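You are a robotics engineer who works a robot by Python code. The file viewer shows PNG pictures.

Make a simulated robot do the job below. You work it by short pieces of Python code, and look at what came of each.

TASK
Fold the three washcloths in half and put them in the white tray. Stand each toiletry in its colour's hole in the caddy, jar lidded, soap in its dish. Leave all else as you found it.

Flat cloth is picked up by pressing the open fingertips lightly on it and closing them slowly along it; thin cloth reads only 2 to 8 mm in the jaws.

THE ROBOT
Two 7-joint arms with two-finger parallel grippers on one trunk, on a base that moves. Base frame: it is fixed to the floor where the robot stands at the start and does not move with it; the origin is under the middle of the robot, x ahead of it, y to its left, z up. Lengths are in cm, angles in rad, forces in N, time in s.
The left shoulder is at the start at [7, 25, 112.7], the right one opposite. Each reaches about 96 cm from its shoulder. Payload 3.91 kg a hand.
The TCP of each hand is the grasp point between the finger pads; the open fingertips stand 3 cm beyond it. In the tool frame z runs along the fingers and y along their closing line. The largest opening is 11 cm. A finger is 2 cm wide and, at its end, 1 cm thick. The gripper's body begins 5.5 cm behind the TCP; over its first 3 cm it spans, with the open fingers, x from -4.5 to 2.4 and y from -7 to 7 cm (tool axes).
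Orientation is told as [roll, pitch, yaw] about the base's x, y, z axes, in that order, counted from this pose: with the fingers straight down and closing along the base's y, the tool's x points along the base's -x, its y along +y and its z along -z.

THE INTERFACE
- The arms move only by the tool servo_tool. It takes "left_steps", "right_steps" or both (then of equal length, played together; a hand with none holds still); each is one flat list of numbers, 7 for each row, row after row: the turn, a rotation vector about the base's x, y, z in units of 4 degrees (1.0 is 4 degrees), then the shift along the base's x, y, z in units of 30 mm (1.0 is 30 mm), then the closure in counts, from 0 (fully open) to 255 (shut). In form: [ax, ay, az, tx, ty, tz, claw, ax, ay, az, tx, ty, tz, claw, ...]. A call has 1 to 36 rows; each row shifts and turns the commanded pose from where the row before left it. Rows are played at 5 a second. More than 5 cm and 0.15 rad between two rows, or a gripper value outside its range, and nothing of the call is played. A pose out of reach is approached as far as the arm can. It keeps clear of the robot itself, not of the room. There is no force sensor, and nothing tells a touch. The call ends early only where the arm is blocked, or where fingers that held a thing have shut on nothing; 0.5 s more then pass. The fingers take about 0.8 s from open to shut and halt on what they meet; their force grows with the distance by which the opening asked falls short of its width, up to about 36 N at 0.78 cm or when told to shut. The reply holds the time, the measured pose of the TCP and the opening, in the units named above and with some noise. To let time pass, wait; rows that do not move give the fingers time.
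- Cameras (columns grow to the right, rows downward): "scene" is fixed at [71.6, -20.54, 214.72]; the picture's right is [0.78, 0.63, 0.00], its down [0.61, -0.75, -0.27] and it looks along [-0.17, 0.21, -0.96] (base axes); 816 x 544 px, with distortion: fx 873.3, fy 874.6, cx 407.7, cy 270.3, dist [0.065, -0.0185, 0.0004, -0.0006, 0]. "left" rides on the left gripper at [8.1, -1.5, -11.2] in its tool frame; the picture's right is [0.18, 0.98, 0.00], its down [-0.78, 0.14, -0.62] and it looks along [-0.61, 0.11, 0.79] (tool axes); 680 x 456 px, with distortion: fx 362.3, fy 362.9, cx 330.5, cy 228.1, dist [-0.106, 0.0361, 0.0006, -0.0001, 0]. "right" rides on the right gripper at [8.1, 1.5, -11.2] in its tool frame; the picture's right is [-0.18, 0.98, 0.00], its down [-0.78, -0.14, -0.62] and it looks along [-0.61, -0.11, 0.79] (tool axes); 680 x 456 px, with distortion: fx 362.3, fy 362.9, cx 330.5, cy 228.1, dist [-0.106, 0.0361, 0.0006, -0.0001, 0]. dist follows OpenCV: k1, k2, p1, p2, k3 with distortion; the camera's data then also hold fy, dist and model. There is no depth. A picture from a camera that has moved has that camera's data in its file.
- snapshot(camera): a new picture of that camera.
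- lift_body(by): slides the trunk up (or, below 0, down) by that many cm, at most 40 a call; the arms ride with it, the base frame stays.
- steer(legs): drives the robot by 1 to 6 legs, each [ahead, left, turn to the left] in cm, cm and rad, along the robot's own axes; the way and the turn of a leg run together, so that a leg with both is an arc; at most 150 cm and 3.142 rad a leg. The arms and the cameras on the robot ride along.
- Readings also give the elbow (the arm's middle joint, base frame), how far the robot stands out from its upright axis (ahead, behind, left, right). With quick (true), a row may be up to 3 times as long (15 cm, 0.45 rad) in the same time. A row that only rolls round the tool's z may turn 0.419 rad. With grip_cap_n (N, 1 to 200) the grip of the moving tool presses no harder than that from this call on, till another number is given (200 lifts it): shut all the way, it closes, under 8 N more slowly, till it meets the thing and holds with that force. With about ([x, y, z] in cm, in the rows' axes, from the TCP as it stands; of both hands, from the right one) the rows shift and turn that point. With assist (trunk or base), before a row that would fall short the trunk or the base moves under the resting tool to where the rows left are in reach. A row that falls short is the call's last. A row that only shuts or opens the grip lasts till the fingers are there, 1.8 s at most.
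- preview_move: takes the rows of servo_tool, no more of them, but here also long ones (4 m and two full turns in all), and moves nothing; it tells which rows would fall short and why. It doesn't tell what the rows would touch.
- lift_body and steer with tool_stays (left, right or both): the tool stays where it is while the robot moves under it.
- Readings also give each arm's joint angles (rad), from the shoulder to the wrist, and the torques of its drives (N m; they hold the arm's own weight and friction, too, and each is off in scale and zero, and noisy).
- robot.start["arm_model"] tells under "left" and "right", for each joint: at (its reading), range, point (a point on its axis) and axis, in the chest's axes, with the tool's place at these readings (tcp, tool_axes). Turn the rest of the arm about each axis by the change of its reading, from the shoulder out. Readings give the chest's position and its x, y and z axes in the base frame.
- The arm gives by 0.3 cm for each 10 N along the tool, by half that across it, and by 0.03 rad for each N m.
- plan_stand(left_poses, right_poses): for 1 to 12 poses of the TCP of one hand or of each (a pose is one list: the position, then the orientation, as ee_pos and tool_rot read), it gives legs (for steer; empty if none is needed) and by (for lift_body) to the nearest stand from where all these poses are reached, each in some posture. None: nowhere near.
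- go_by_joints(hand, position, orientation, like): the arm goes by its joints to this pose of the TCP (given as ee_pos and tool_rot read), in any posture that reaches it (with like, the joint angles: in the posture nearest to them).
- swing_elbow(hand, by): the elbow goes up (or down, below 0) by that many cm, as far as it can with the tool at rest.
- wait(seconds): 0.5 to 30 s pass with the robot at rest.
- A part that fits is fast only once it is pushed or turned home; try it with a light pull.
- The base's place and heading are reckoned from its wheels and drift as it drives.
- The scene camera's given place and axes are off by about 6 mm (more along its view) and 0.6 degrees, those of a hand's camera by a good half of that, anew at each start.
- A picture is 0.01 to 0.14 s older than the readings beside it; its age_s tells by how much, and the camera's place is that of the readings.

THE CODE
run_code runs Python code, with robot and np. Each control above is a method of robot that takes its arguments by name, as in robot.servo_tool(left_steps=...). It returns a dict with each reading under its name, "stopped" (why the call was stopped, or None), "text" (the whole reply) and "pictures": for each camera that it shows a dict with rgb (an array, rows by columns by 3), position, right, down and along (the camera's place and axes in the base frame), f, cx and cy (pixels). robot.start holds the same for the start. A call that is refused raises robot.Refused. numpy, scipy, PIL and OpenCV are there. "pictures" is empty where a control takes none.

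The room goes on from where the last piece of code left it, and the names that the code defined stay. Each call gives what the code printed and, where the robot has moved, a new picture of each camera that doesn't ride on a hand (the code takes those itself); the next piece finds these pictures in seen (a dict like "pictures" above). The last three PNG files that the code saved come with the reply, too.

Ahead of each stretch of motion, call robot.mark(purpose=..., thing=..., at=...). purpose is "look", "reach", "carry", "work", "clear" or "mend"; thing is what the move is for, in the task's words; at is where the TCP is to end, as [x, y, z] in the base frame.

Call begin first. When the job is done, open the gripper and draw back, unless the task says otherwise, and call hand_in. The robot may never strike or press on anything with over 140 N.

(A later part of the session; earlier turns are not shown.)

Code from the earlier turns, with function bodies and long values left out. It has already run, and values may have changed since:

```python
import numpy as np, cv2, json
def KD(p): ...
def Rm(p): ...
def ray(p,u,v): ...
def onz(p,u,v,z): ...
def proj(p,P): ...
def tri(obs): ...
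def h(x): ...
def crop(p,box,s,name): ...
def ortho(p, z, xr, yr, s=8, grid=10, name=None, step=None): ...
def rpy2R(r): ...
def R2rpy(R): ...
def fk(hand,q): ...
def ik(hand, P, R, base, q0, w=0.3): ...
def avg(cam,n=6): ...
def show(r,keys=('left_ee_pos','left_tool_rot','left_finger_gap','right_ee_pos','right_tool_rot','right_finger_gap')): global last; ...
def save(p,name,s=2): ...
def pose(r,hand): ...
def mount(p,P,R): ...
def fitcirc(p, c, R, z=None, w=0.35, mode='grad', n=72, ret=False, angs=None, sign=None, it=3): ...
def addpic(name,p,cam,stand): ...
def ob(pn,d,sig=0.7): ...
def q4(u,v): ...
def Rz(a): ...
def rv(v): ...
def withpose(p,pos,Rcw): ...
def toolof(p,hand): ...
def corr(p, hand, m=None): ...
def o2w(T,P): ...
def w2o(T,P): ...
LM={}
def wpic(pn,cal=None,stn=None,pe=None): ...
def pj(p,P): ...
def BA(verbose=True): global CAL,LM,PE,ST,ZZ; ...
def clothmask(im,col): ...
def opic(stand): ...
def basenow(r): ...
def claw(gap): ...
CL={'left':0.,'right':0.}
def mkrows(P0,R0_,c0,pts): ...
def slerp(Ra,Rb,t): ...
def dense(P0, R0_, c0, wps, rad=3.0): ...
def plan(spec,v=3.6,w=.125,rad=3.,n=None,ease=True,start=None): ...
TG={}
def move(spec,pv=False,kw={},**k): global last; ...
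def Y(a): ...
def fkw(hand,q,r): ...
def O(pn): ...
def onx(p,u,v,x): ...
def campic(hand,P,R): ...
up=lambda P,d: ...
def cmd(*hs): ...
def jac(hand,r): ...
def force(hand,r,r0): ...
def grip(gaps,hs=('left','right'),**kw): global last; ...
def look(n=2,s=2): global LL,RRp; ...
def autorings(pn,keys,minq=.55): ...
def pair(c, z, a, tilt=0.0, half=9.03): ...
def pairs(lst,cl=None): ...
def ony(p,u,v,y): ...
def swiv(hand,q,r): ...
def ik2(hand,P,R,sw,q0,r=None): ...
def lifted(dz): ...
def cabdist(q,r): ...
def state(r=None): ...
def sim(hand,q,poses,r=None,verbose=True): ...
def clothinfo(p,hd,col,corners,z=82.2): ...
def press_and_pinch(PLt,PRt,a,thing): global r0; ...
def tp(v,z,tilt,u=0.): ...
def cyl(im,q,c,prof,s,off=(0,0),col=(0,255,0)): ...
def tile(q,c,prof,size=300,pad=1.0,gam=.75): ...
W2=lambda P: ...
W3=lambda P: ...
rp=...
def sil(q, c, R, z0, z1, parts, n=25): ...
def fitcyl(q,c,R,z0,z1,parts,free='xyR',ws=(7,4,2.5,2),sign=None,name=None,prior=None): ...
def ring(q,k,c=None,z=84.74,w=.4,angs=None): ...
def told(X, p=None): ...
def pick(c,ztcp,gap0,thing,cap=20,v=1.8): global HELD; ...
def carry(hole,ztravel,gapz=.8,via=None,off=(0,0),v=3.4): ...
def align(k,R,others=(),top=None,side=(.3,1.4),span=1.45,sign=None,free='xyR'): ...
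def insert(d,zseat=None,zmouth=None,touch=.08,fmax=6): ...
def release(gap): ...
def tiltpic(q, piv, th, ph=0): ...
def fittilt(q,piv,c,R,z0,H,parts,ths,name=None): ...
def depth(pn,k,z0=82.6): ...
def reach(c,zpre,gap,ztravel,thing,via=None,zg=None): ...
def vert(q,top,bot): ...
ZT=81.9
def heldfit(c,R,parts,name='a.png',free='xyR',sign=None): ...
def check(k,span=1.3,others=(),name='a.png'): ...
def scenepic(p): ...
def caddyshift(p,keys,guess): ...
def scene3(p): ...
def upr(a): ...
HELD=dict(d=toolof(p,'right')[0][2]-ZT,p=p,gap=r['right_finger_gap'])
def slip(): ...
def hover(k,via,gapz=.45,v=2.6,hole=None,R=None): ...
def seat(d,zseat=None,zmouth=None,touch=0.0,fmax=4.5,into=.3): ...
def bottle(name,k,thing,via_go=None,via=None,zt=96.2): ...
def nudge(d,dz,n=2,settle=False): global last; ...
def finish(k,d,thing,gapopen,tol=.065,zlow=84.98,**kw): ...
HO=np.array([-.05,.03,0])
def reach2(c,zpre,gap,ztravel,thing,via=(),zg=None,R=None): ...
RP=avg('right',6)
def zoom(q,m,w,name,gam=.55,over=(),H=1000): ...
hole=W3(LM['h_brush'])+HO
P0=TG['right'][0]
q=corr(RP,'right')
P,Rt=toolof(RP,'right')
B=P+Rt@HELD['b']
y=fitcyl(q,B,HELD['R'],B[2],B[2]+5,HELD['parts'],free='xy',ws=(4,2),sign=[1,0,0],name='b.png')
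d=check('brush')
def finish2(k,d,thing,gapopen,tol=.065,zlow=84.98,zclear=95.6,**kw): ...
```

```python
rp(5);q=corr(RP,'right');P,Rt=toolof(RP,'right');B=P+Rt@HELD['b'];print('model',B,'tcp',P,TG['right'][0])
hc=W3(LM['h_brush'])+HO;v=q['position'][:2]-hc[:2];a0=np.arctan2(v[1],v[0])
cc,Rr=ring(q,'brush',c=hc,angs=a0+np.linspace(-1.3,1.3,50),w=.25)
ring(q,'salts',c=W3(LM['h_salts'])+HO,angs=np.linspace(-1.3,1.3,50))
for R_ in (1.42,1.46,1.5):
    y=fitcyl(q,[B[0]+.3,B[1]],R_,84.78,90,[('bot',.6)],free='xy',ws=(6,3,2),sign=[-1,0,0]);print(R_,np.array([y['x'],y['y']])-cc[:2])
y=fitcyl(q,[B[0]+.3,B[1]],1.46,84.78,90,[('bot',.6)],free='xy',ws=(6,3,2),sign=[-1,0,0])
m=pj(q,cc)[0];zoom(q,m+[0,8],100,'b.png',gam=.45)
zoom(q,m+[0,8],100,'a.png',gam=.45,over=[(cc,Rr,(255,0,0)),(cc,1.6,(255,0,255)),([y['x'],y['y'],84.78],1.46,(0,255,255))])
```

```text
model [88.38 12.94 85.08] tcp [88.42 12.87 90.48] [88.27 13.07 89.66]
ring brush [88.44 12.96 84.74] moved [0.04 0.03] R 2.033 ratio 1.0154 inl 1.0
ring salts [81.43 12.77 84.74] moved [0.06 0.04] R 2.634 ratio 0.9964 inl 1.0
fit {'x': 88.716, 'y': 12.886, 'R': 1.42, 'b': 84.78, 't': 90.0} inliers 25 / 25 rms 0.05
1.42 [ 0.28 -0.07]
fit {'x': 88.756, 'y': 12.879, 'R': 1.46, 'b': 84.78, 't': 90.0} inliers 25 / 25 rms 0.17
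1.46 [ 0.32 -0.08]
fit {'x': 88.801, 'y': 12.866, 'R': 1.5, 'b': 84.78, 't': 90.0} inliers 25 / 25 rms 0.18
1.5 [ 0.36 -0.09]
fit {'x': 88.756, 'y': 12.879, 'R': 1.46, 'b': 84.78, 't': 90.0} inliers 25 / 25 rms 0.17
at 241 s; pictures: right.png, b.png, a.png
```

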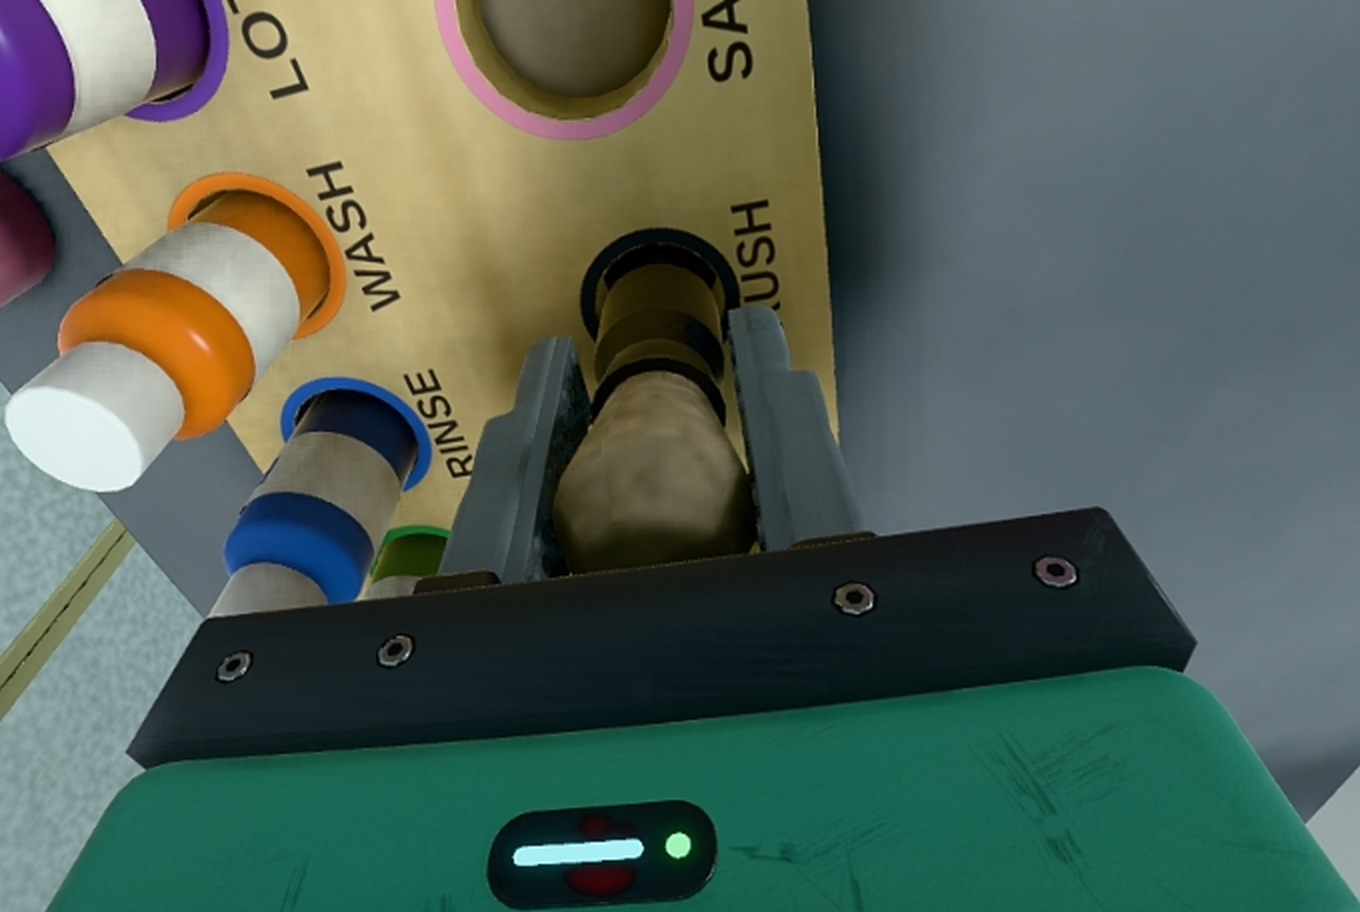

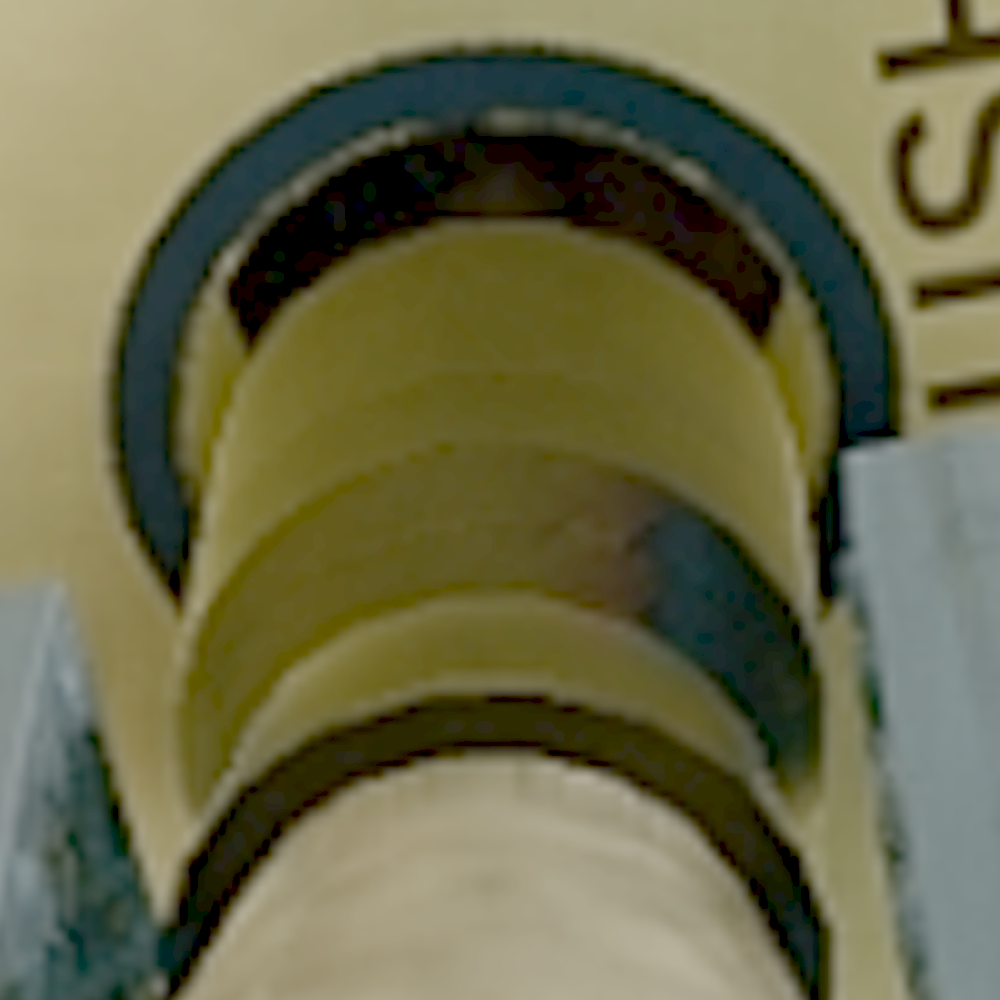

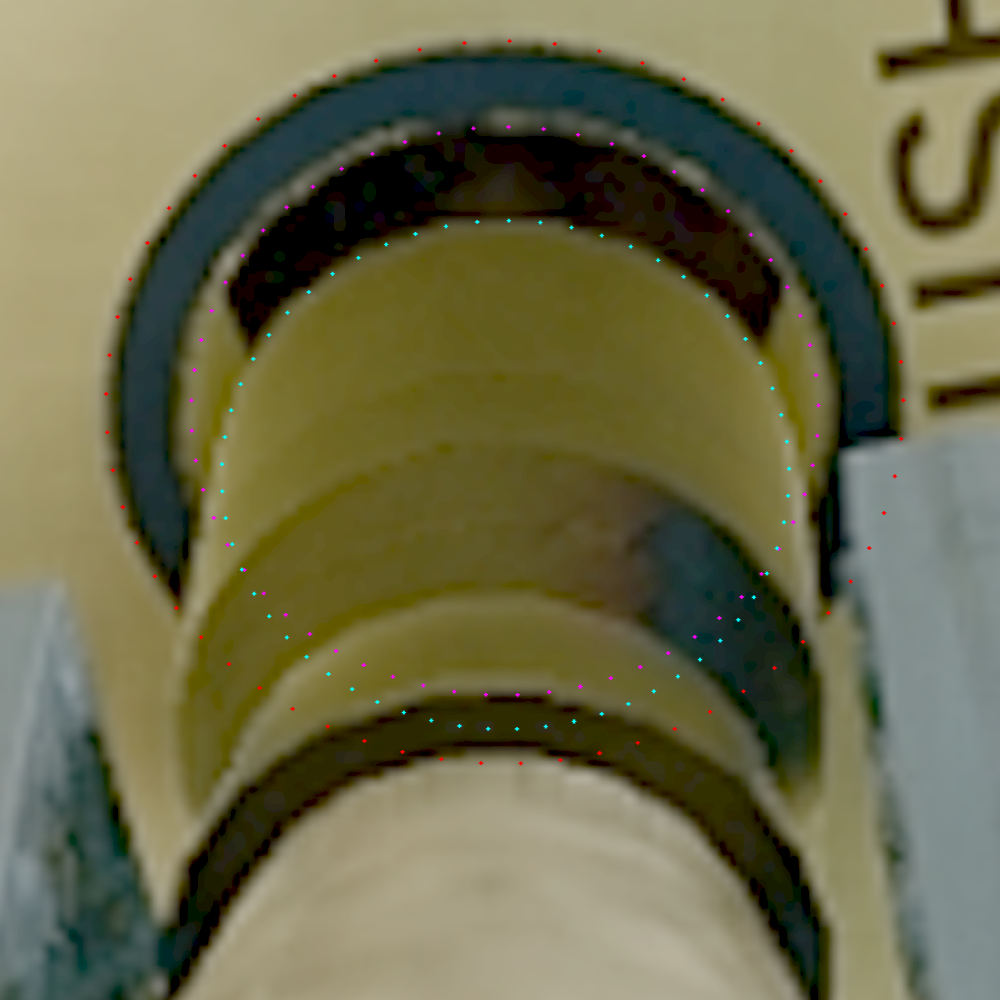

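```python
HELD['b']=Rt.T@(np.array([y['x'],y['y'],84.8])-P);HELD['R']=1.46
robot.mark(purpose='mend',thing='brush',at=[88.14,13.07,88.3])
rows=[0,0,0,0,0,1.1/3,CL['right'], 0,0,0,-.14/3,0,0,CL['right'], 0,0,0,0,0,0,CL['right']]
last=r=robot.servo_tool(right_steps=[float(v) for v in rows]);TG['right']=[TG['right'][0]+[-.14,0,1.1],TG['right'][1],CL['right']];print(r['right_ee_pos'],TG['right'][0],r['right_finger_gap'])
def rebase(k,sign,parts,ws=(5,3,2)):
    q=corr(RP,'right');P,Rt=toolof(RP,'right');B=P+Rt@HELD['b']
    y=fitcyl(q,B,HELD['R'],B[2],B[2]+5,parts,free='xy',ws=ws,sign=sign);print('slip',np.array([y['x'],y['y']])-B[:2])
    HELD['b']=Rt.T@(np.array([y['x'],y['y'],B[2]])-P)
rp(4);rebase('brush',[-1,0,0],[('bot',.6)]);d=check('brush')
```

```text
[88.12, 13.11, 90.7] [88.13 13.07 90.76] 3.36
fit {'x': 88.43, 'y': 12.986, 'R': 1.46, 'b': 84.96, 't': 89.96} inliers 25 / 25 rms 0.19
slip [ 0.02 -0.  ]
ring brush [88.3  12.98 84.74] moved [-0.09  0.05] R 2.032 ratio 1.0149 inl 1.0
bottom [88.43 12.99 84.96] -> shift [-0.13 -0.01] with known radius [-0.14 -0.  ]
at 242 s; pictures: scene, right.png, a.png
```

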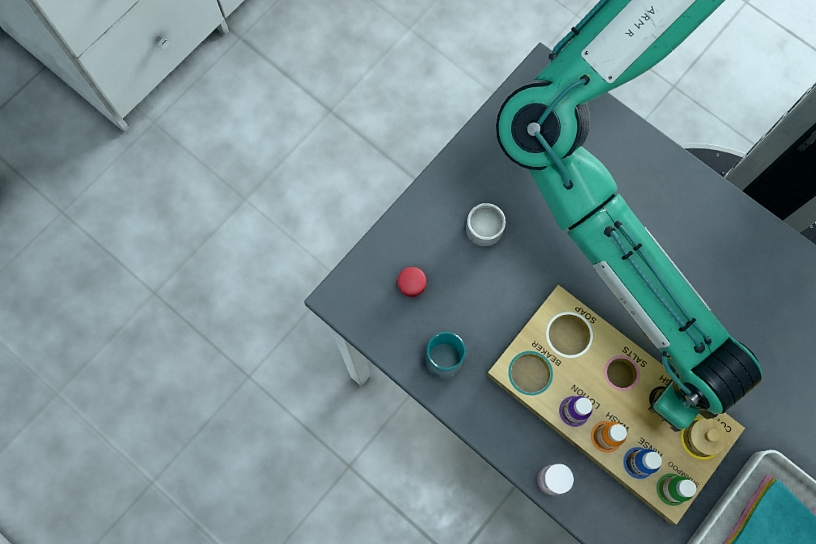

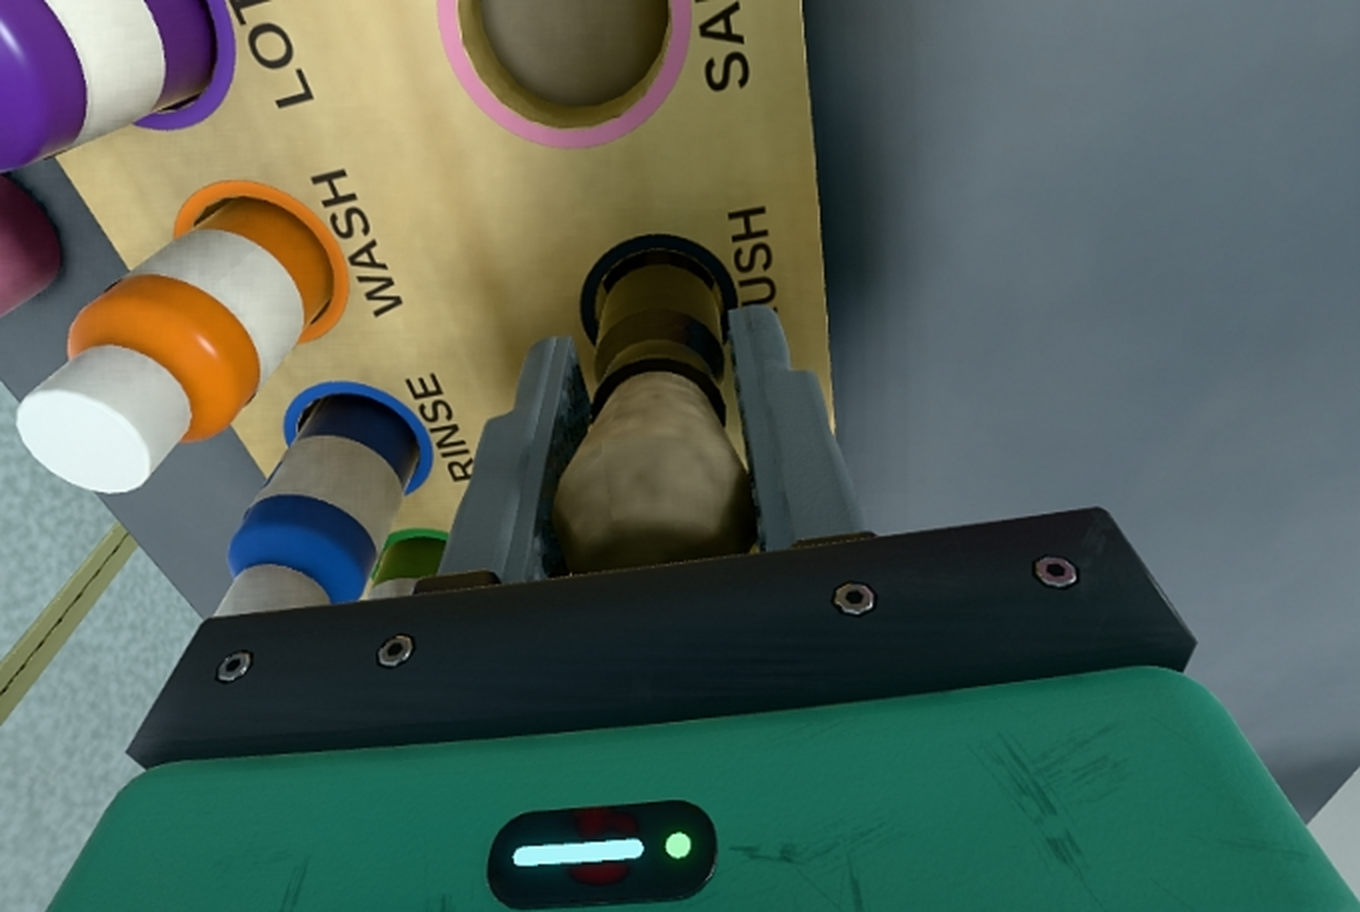

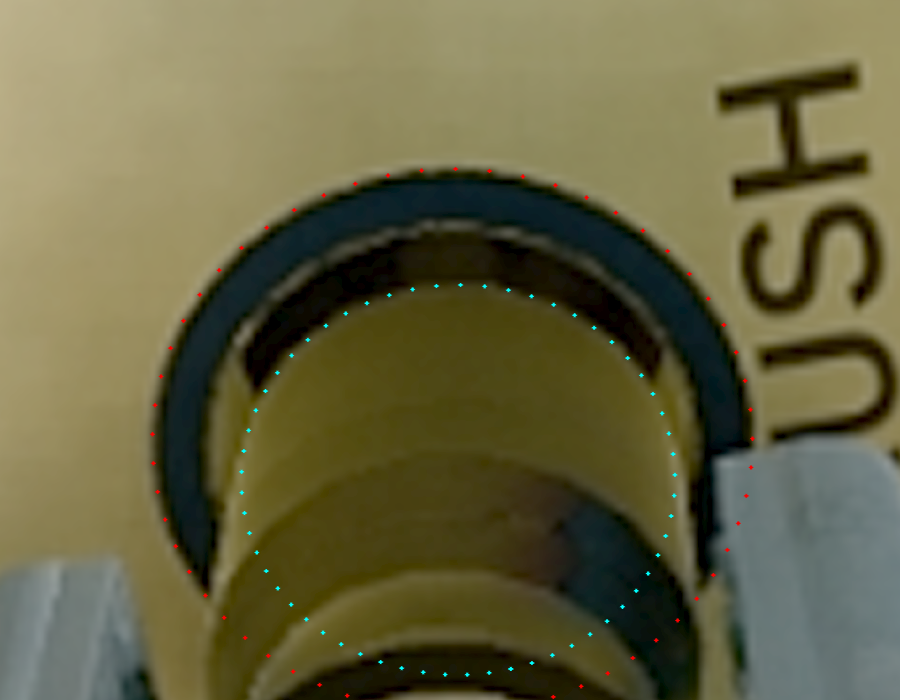

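```python
nudge([-.15,0],0.02,n=1,settle=True);rp(3);rebase('brush',[-1,0,0],[('bot',.6)]);d=check('brush')
if np.linalg.norm(d+[-.02,0])<.08:
    ok=seat((d+[-.02,0])*.6,zseat=82.72)
    if ok:
        P=TG['right'][0];robot.mark(purpose='clear',thing='brush',at=[float(P[0]),float(P[1]),96.2]);release(4.7)
    rp(1);print(ok)
```

```text
nudge t 243.0 at [87.98, 13.1, 90.68] err [-0.    0.03 -0.1 ] gap 3.36 None
fit {'x': 88.289, 'y': 12.981, 'R': 1.46, 'b': 84.956, 't': 89.956} inliers 25 / 25 rms 0.18
slip [ 0. -0.]
ring brush [88.44 12.95 84.74] moved [0.05 0.02] R 2.037 ratio 1.0176 inl 1.0
bottom [88.29 12.98 84.96] -> shift [ 0.15 -0.03] with known radius [ 0.13 -0.02]
at 243 s; pictures: scene, right.png, a.png
```

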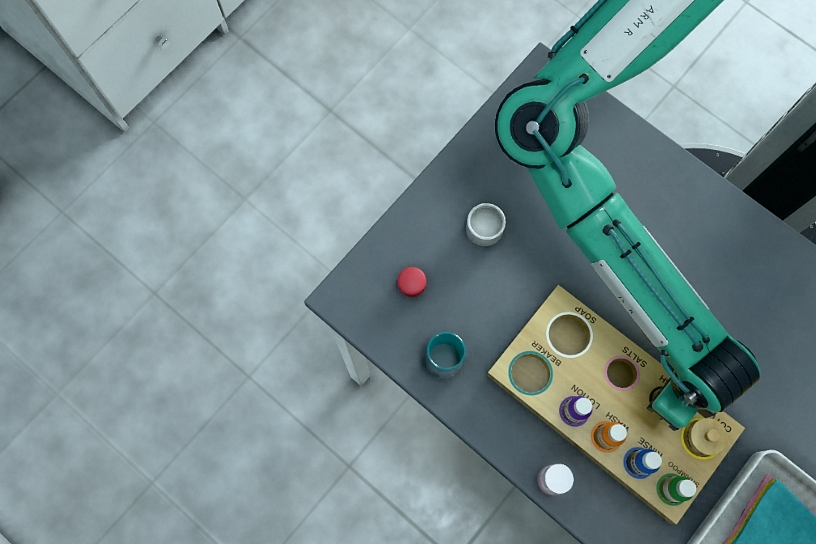

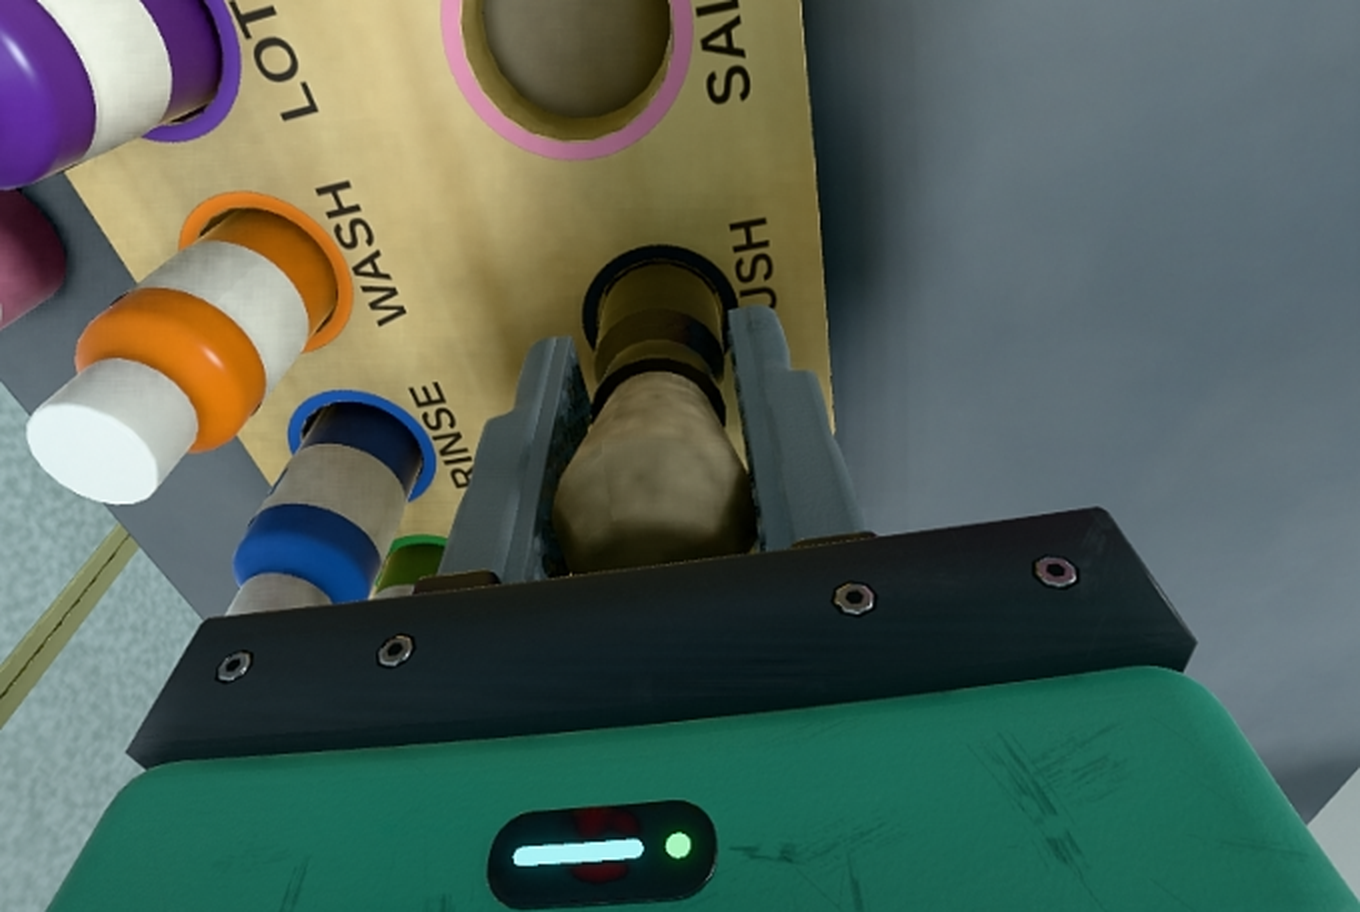

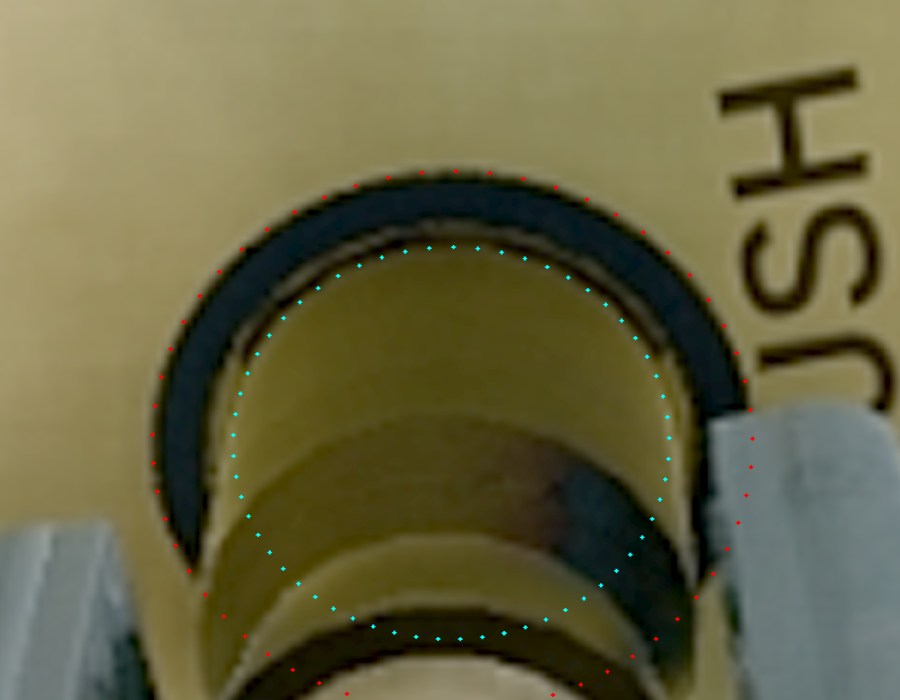

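```python
nudge([.11,-.02],0,n=1)
ok=seat([0,0],zseat=82.72)
if ok:
    P=TG['right'][0];robot.mark(purpose='clear',thing='brush',at=[float(P[0]),float(P[1]),96.2]);release(4.7)
rp(1);print(ok)
```

```text
nudge t 243.5 at [88.17, 13.06, 90.71] err [ 0.08  0.01 -0.07] gap 3.36 None
nudge t 244.2 at [88.15, 13.1, 90.16] err [ 0.06  0.05 -0.1 ] gap 3.36 None
mouth force [ 1.78 -0.74 -1.56] held back -0.03
right 4 rows t 245.3 at [88.12 13.06 88.49] err [ 0.03  0.01 -0.05] rot err [ 0.28 -0.14 -0.23] gap 3.36 stopped None
{"right joints allow a turn about the tool's z of": [3.84, -2.967]}
seat force [-1.28 -0.19  1.57] held back 0.02
right t 245.9 at [88.14, 13.03, 88.5] gap 4.65 stopped None
True
at 246 s; pictures: scene, right.png
```

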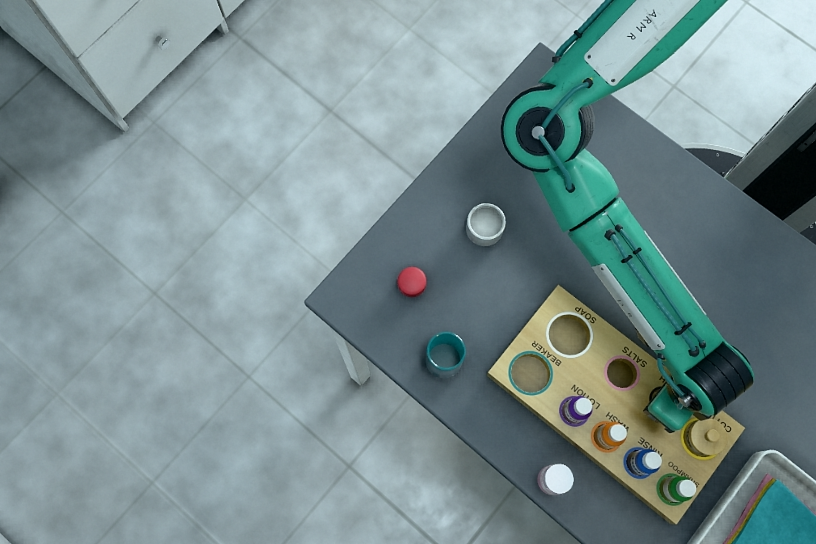

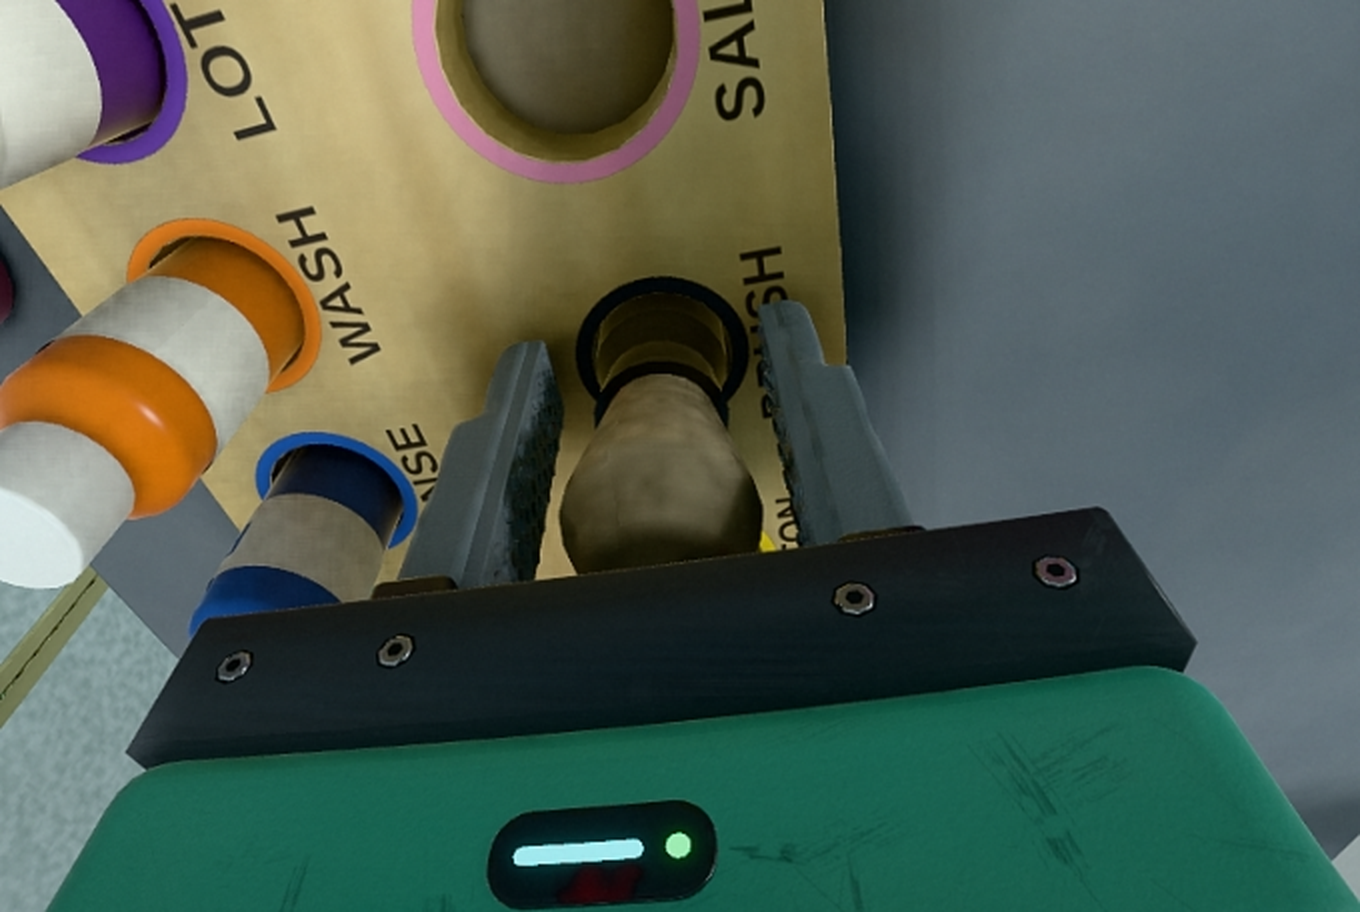

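```python
g=W3(LM['salts'])
r=reach2(g,93.0,5.8,96.6,"pink salts jar",via=[[82.2,-4.5,96.6]],zg=87.7)
q=corr(RP,'right');QS0=q
xb=fitcyl(q,g,2.05,ZT,88.2,[('bot',),('side',.4,4.)],ws=(6,3,2),name='a.png')
xt=fitcyl(q,(xb['x'],xb['y']),2.05,ZT,88.2,[('top',)],free='tR',ws=(6,3,2),name='b.png')
```

```text
9 rows every row is in reach
right 9 rows t 248.4 at [81.88 -5.81 92.98] err [ 0.    0.05 -0.09] rot err [ 0.12  0.11 -0.11] gap 5.75 stopped None
{"right joints allow a turn about the tool's z of": [3.84, -2.269]}
fit {'x': 81.841, 'y': -6.028, 'R': 2.109, 'b': 81.9, 't': 88.2} inliers 49 / 49 rms 0.2
fit {'x': 81.841, 'y': -6.028, 'R': 2.028, 'b': 81.9, 't': 88.292} inliers 42 / 50 rms 0.2
at 248 s; pictures: scene, right.png, a.png, b.png
```

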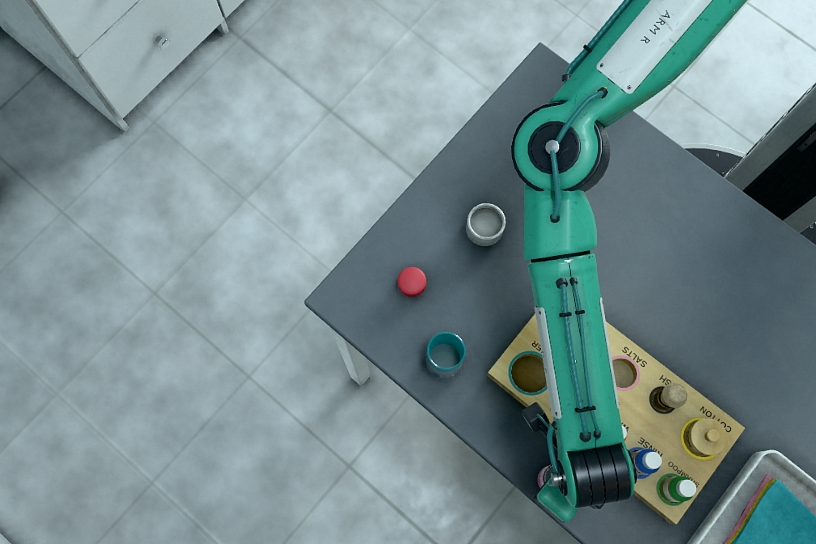

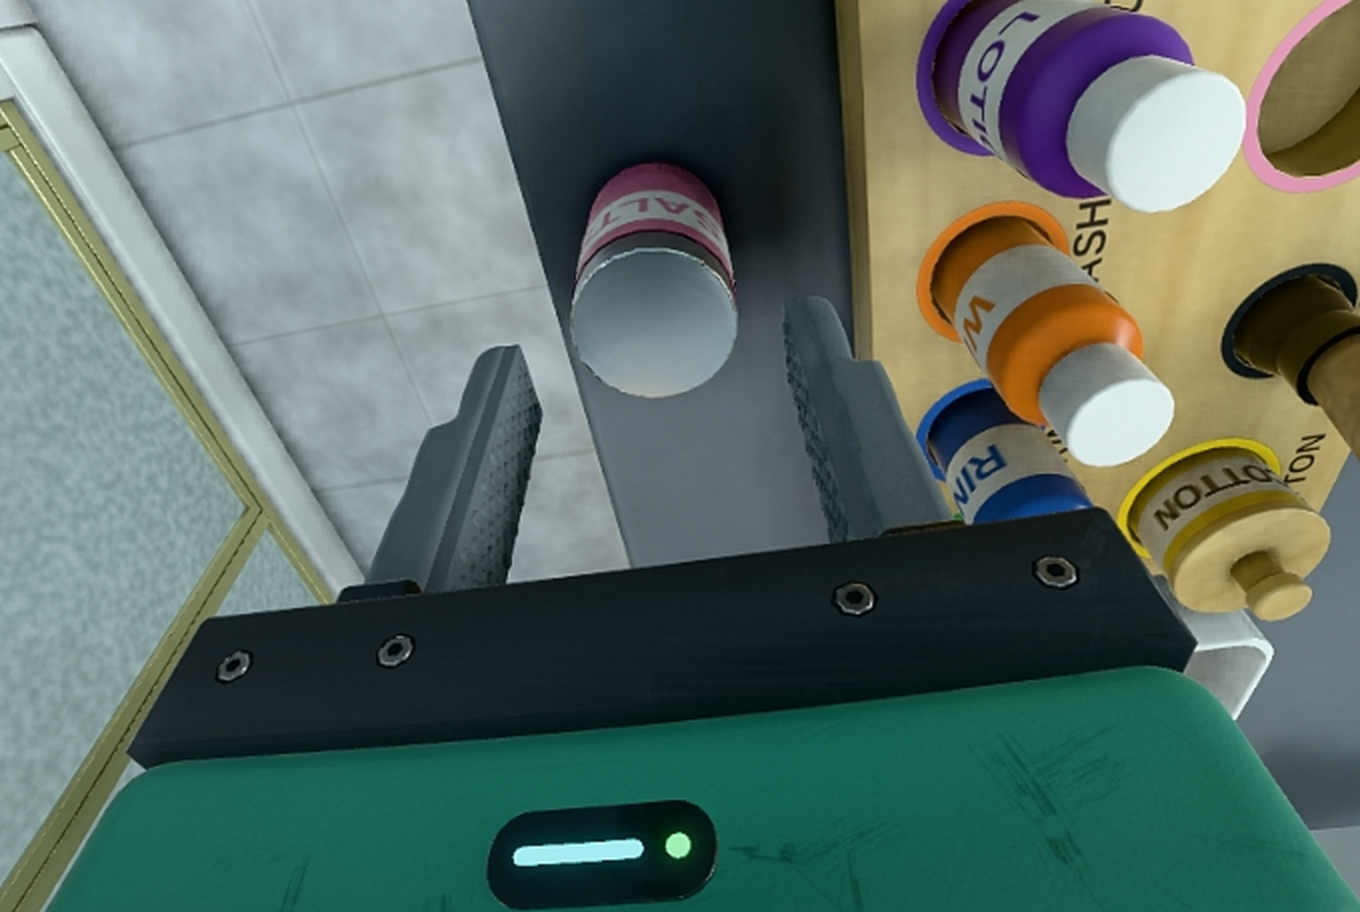

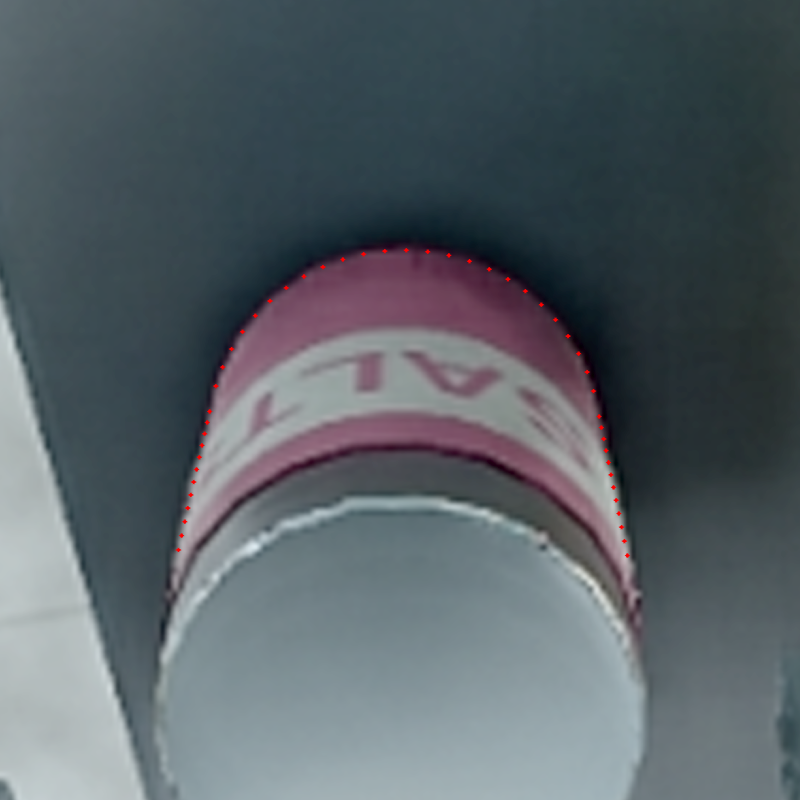

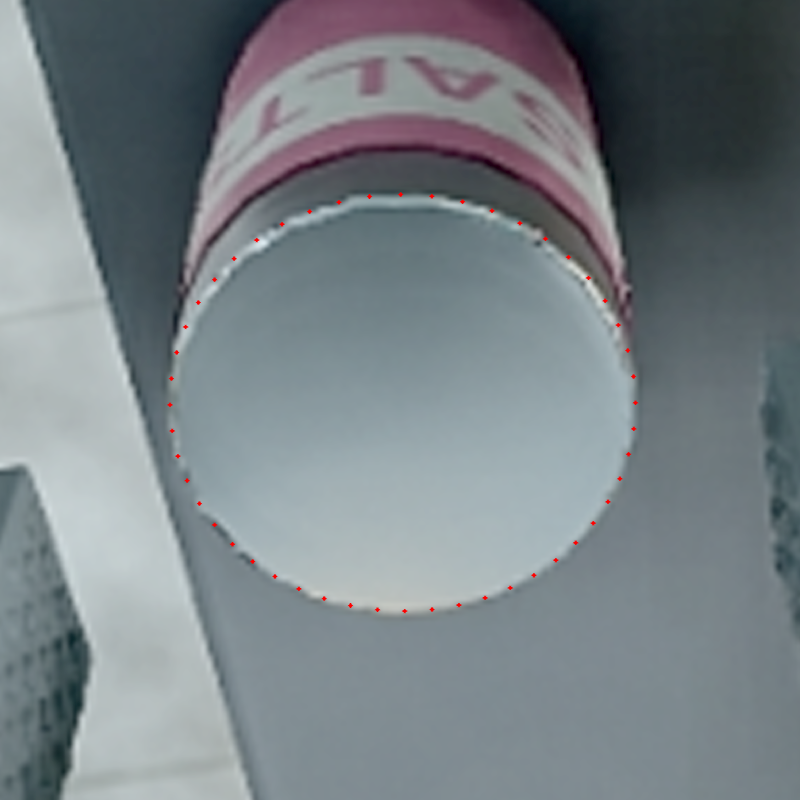

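```python
zoom(QS0,(612,262),130,'c.png',gam=.8)
r=pick((xb['x'],xb['y']),87.7,5.8,'pink salts jar',cap=200,v=2.2)
x=heldfit((xb['x'],xb['y']),2.1,[('bot',),('side',.3,2.3)],name='b.png')
```

```text
right 4 rows t 249.5 at [81.85 -5.92 87.73] err [ 0.01 -0.02 -0.04] rot err [ 0.12  0.11 -0.11] gap 5.75 stopped None
{"right joints allow a turn about the tool's z of": [4.189, -2.269]}
right t 250.4 at [81.86, -5.92, 87.72] gap 4.09 stopped None
held 5.761055509990598 tcp [81.86 -6.04 87.66]
fit {'x': 81.858, 'y': -6.077, 'R': 2.082, 'b': 81.9, 't': 86.9} inliers 49 / 49 rms 0.19
off [ 0.   -0.04]
at 250 s; pictures: scene, c.png, right.png, b.png
```

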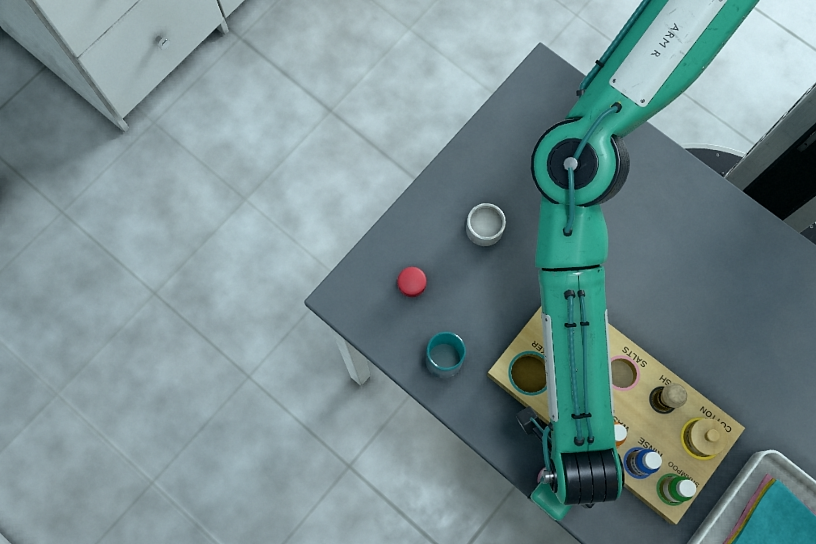

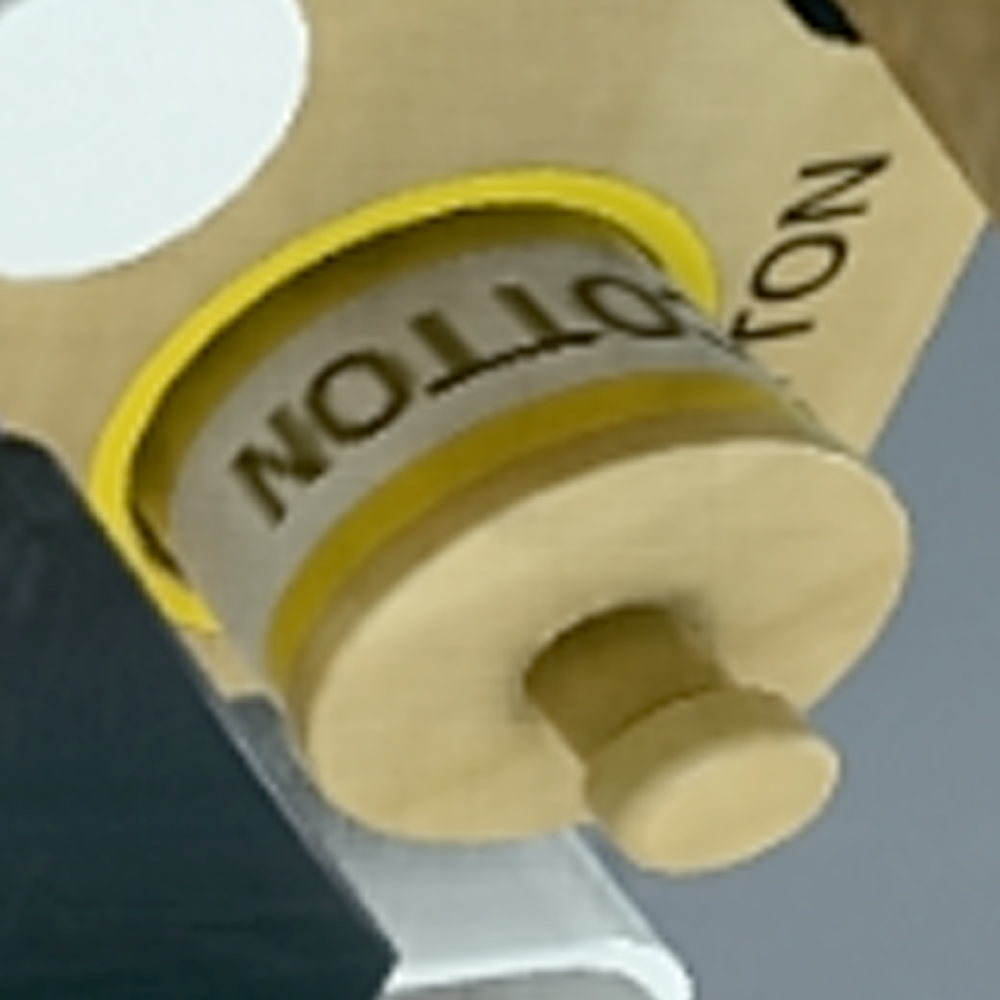

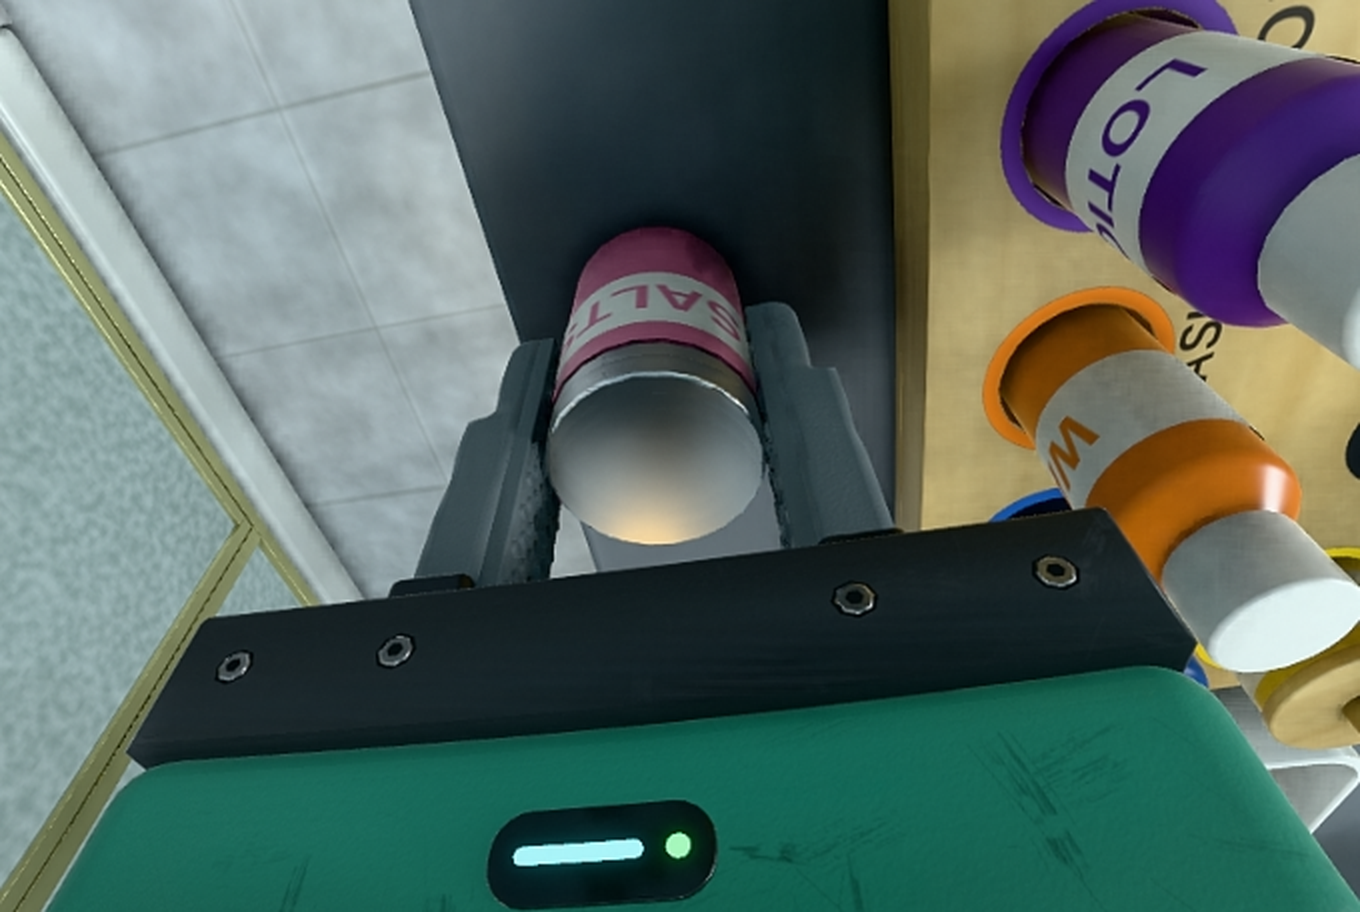

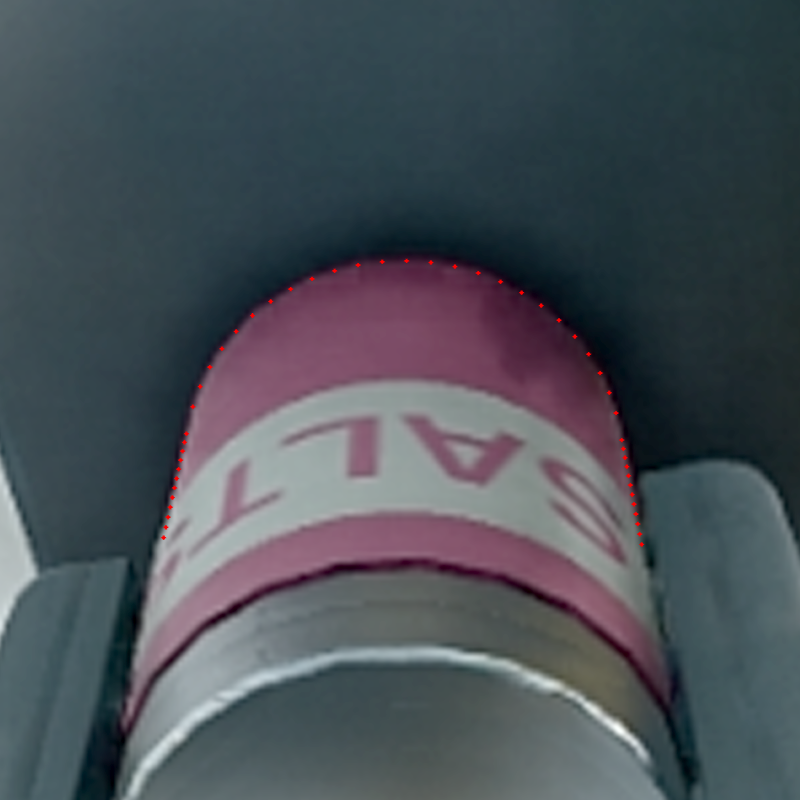

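```python
HO=np.array([.02,.04,0])
hole=W3(LM['h_salts'])+HO;robot.mark(purpose='carry',thing='pink salts jar',at=[float(hole[0]),float(hole[1]),88.5])
P0=TG['right'][0];r=hover('salts',[[P0[0],P0[1],99.3],[81.45,10.2,99.3]],gapz=.6,v=2.8)
d=check('salts')
```

```text
17 rows every row is in reach
right 17 rows t 254.1 at [81.43 12.85 91.18] err [-0.03 -0.03  0.01] rot err [-0.12 -0.05 -0.11] gap 4.09 stopped None
{"right joints allow a turn about the tool's z of": [4.014, -2.967]}
ring salts [81.32 12.77 84.74] moved [-0.12  0.03] R 2.609 ratio 0.987 inl 1.0
bottom [81.44 12.71 85.36] -> shift [-0.11  0.06] with known radius [-0.08  0.05]
at 254 s; pictures: scene, right.png, a.png
```

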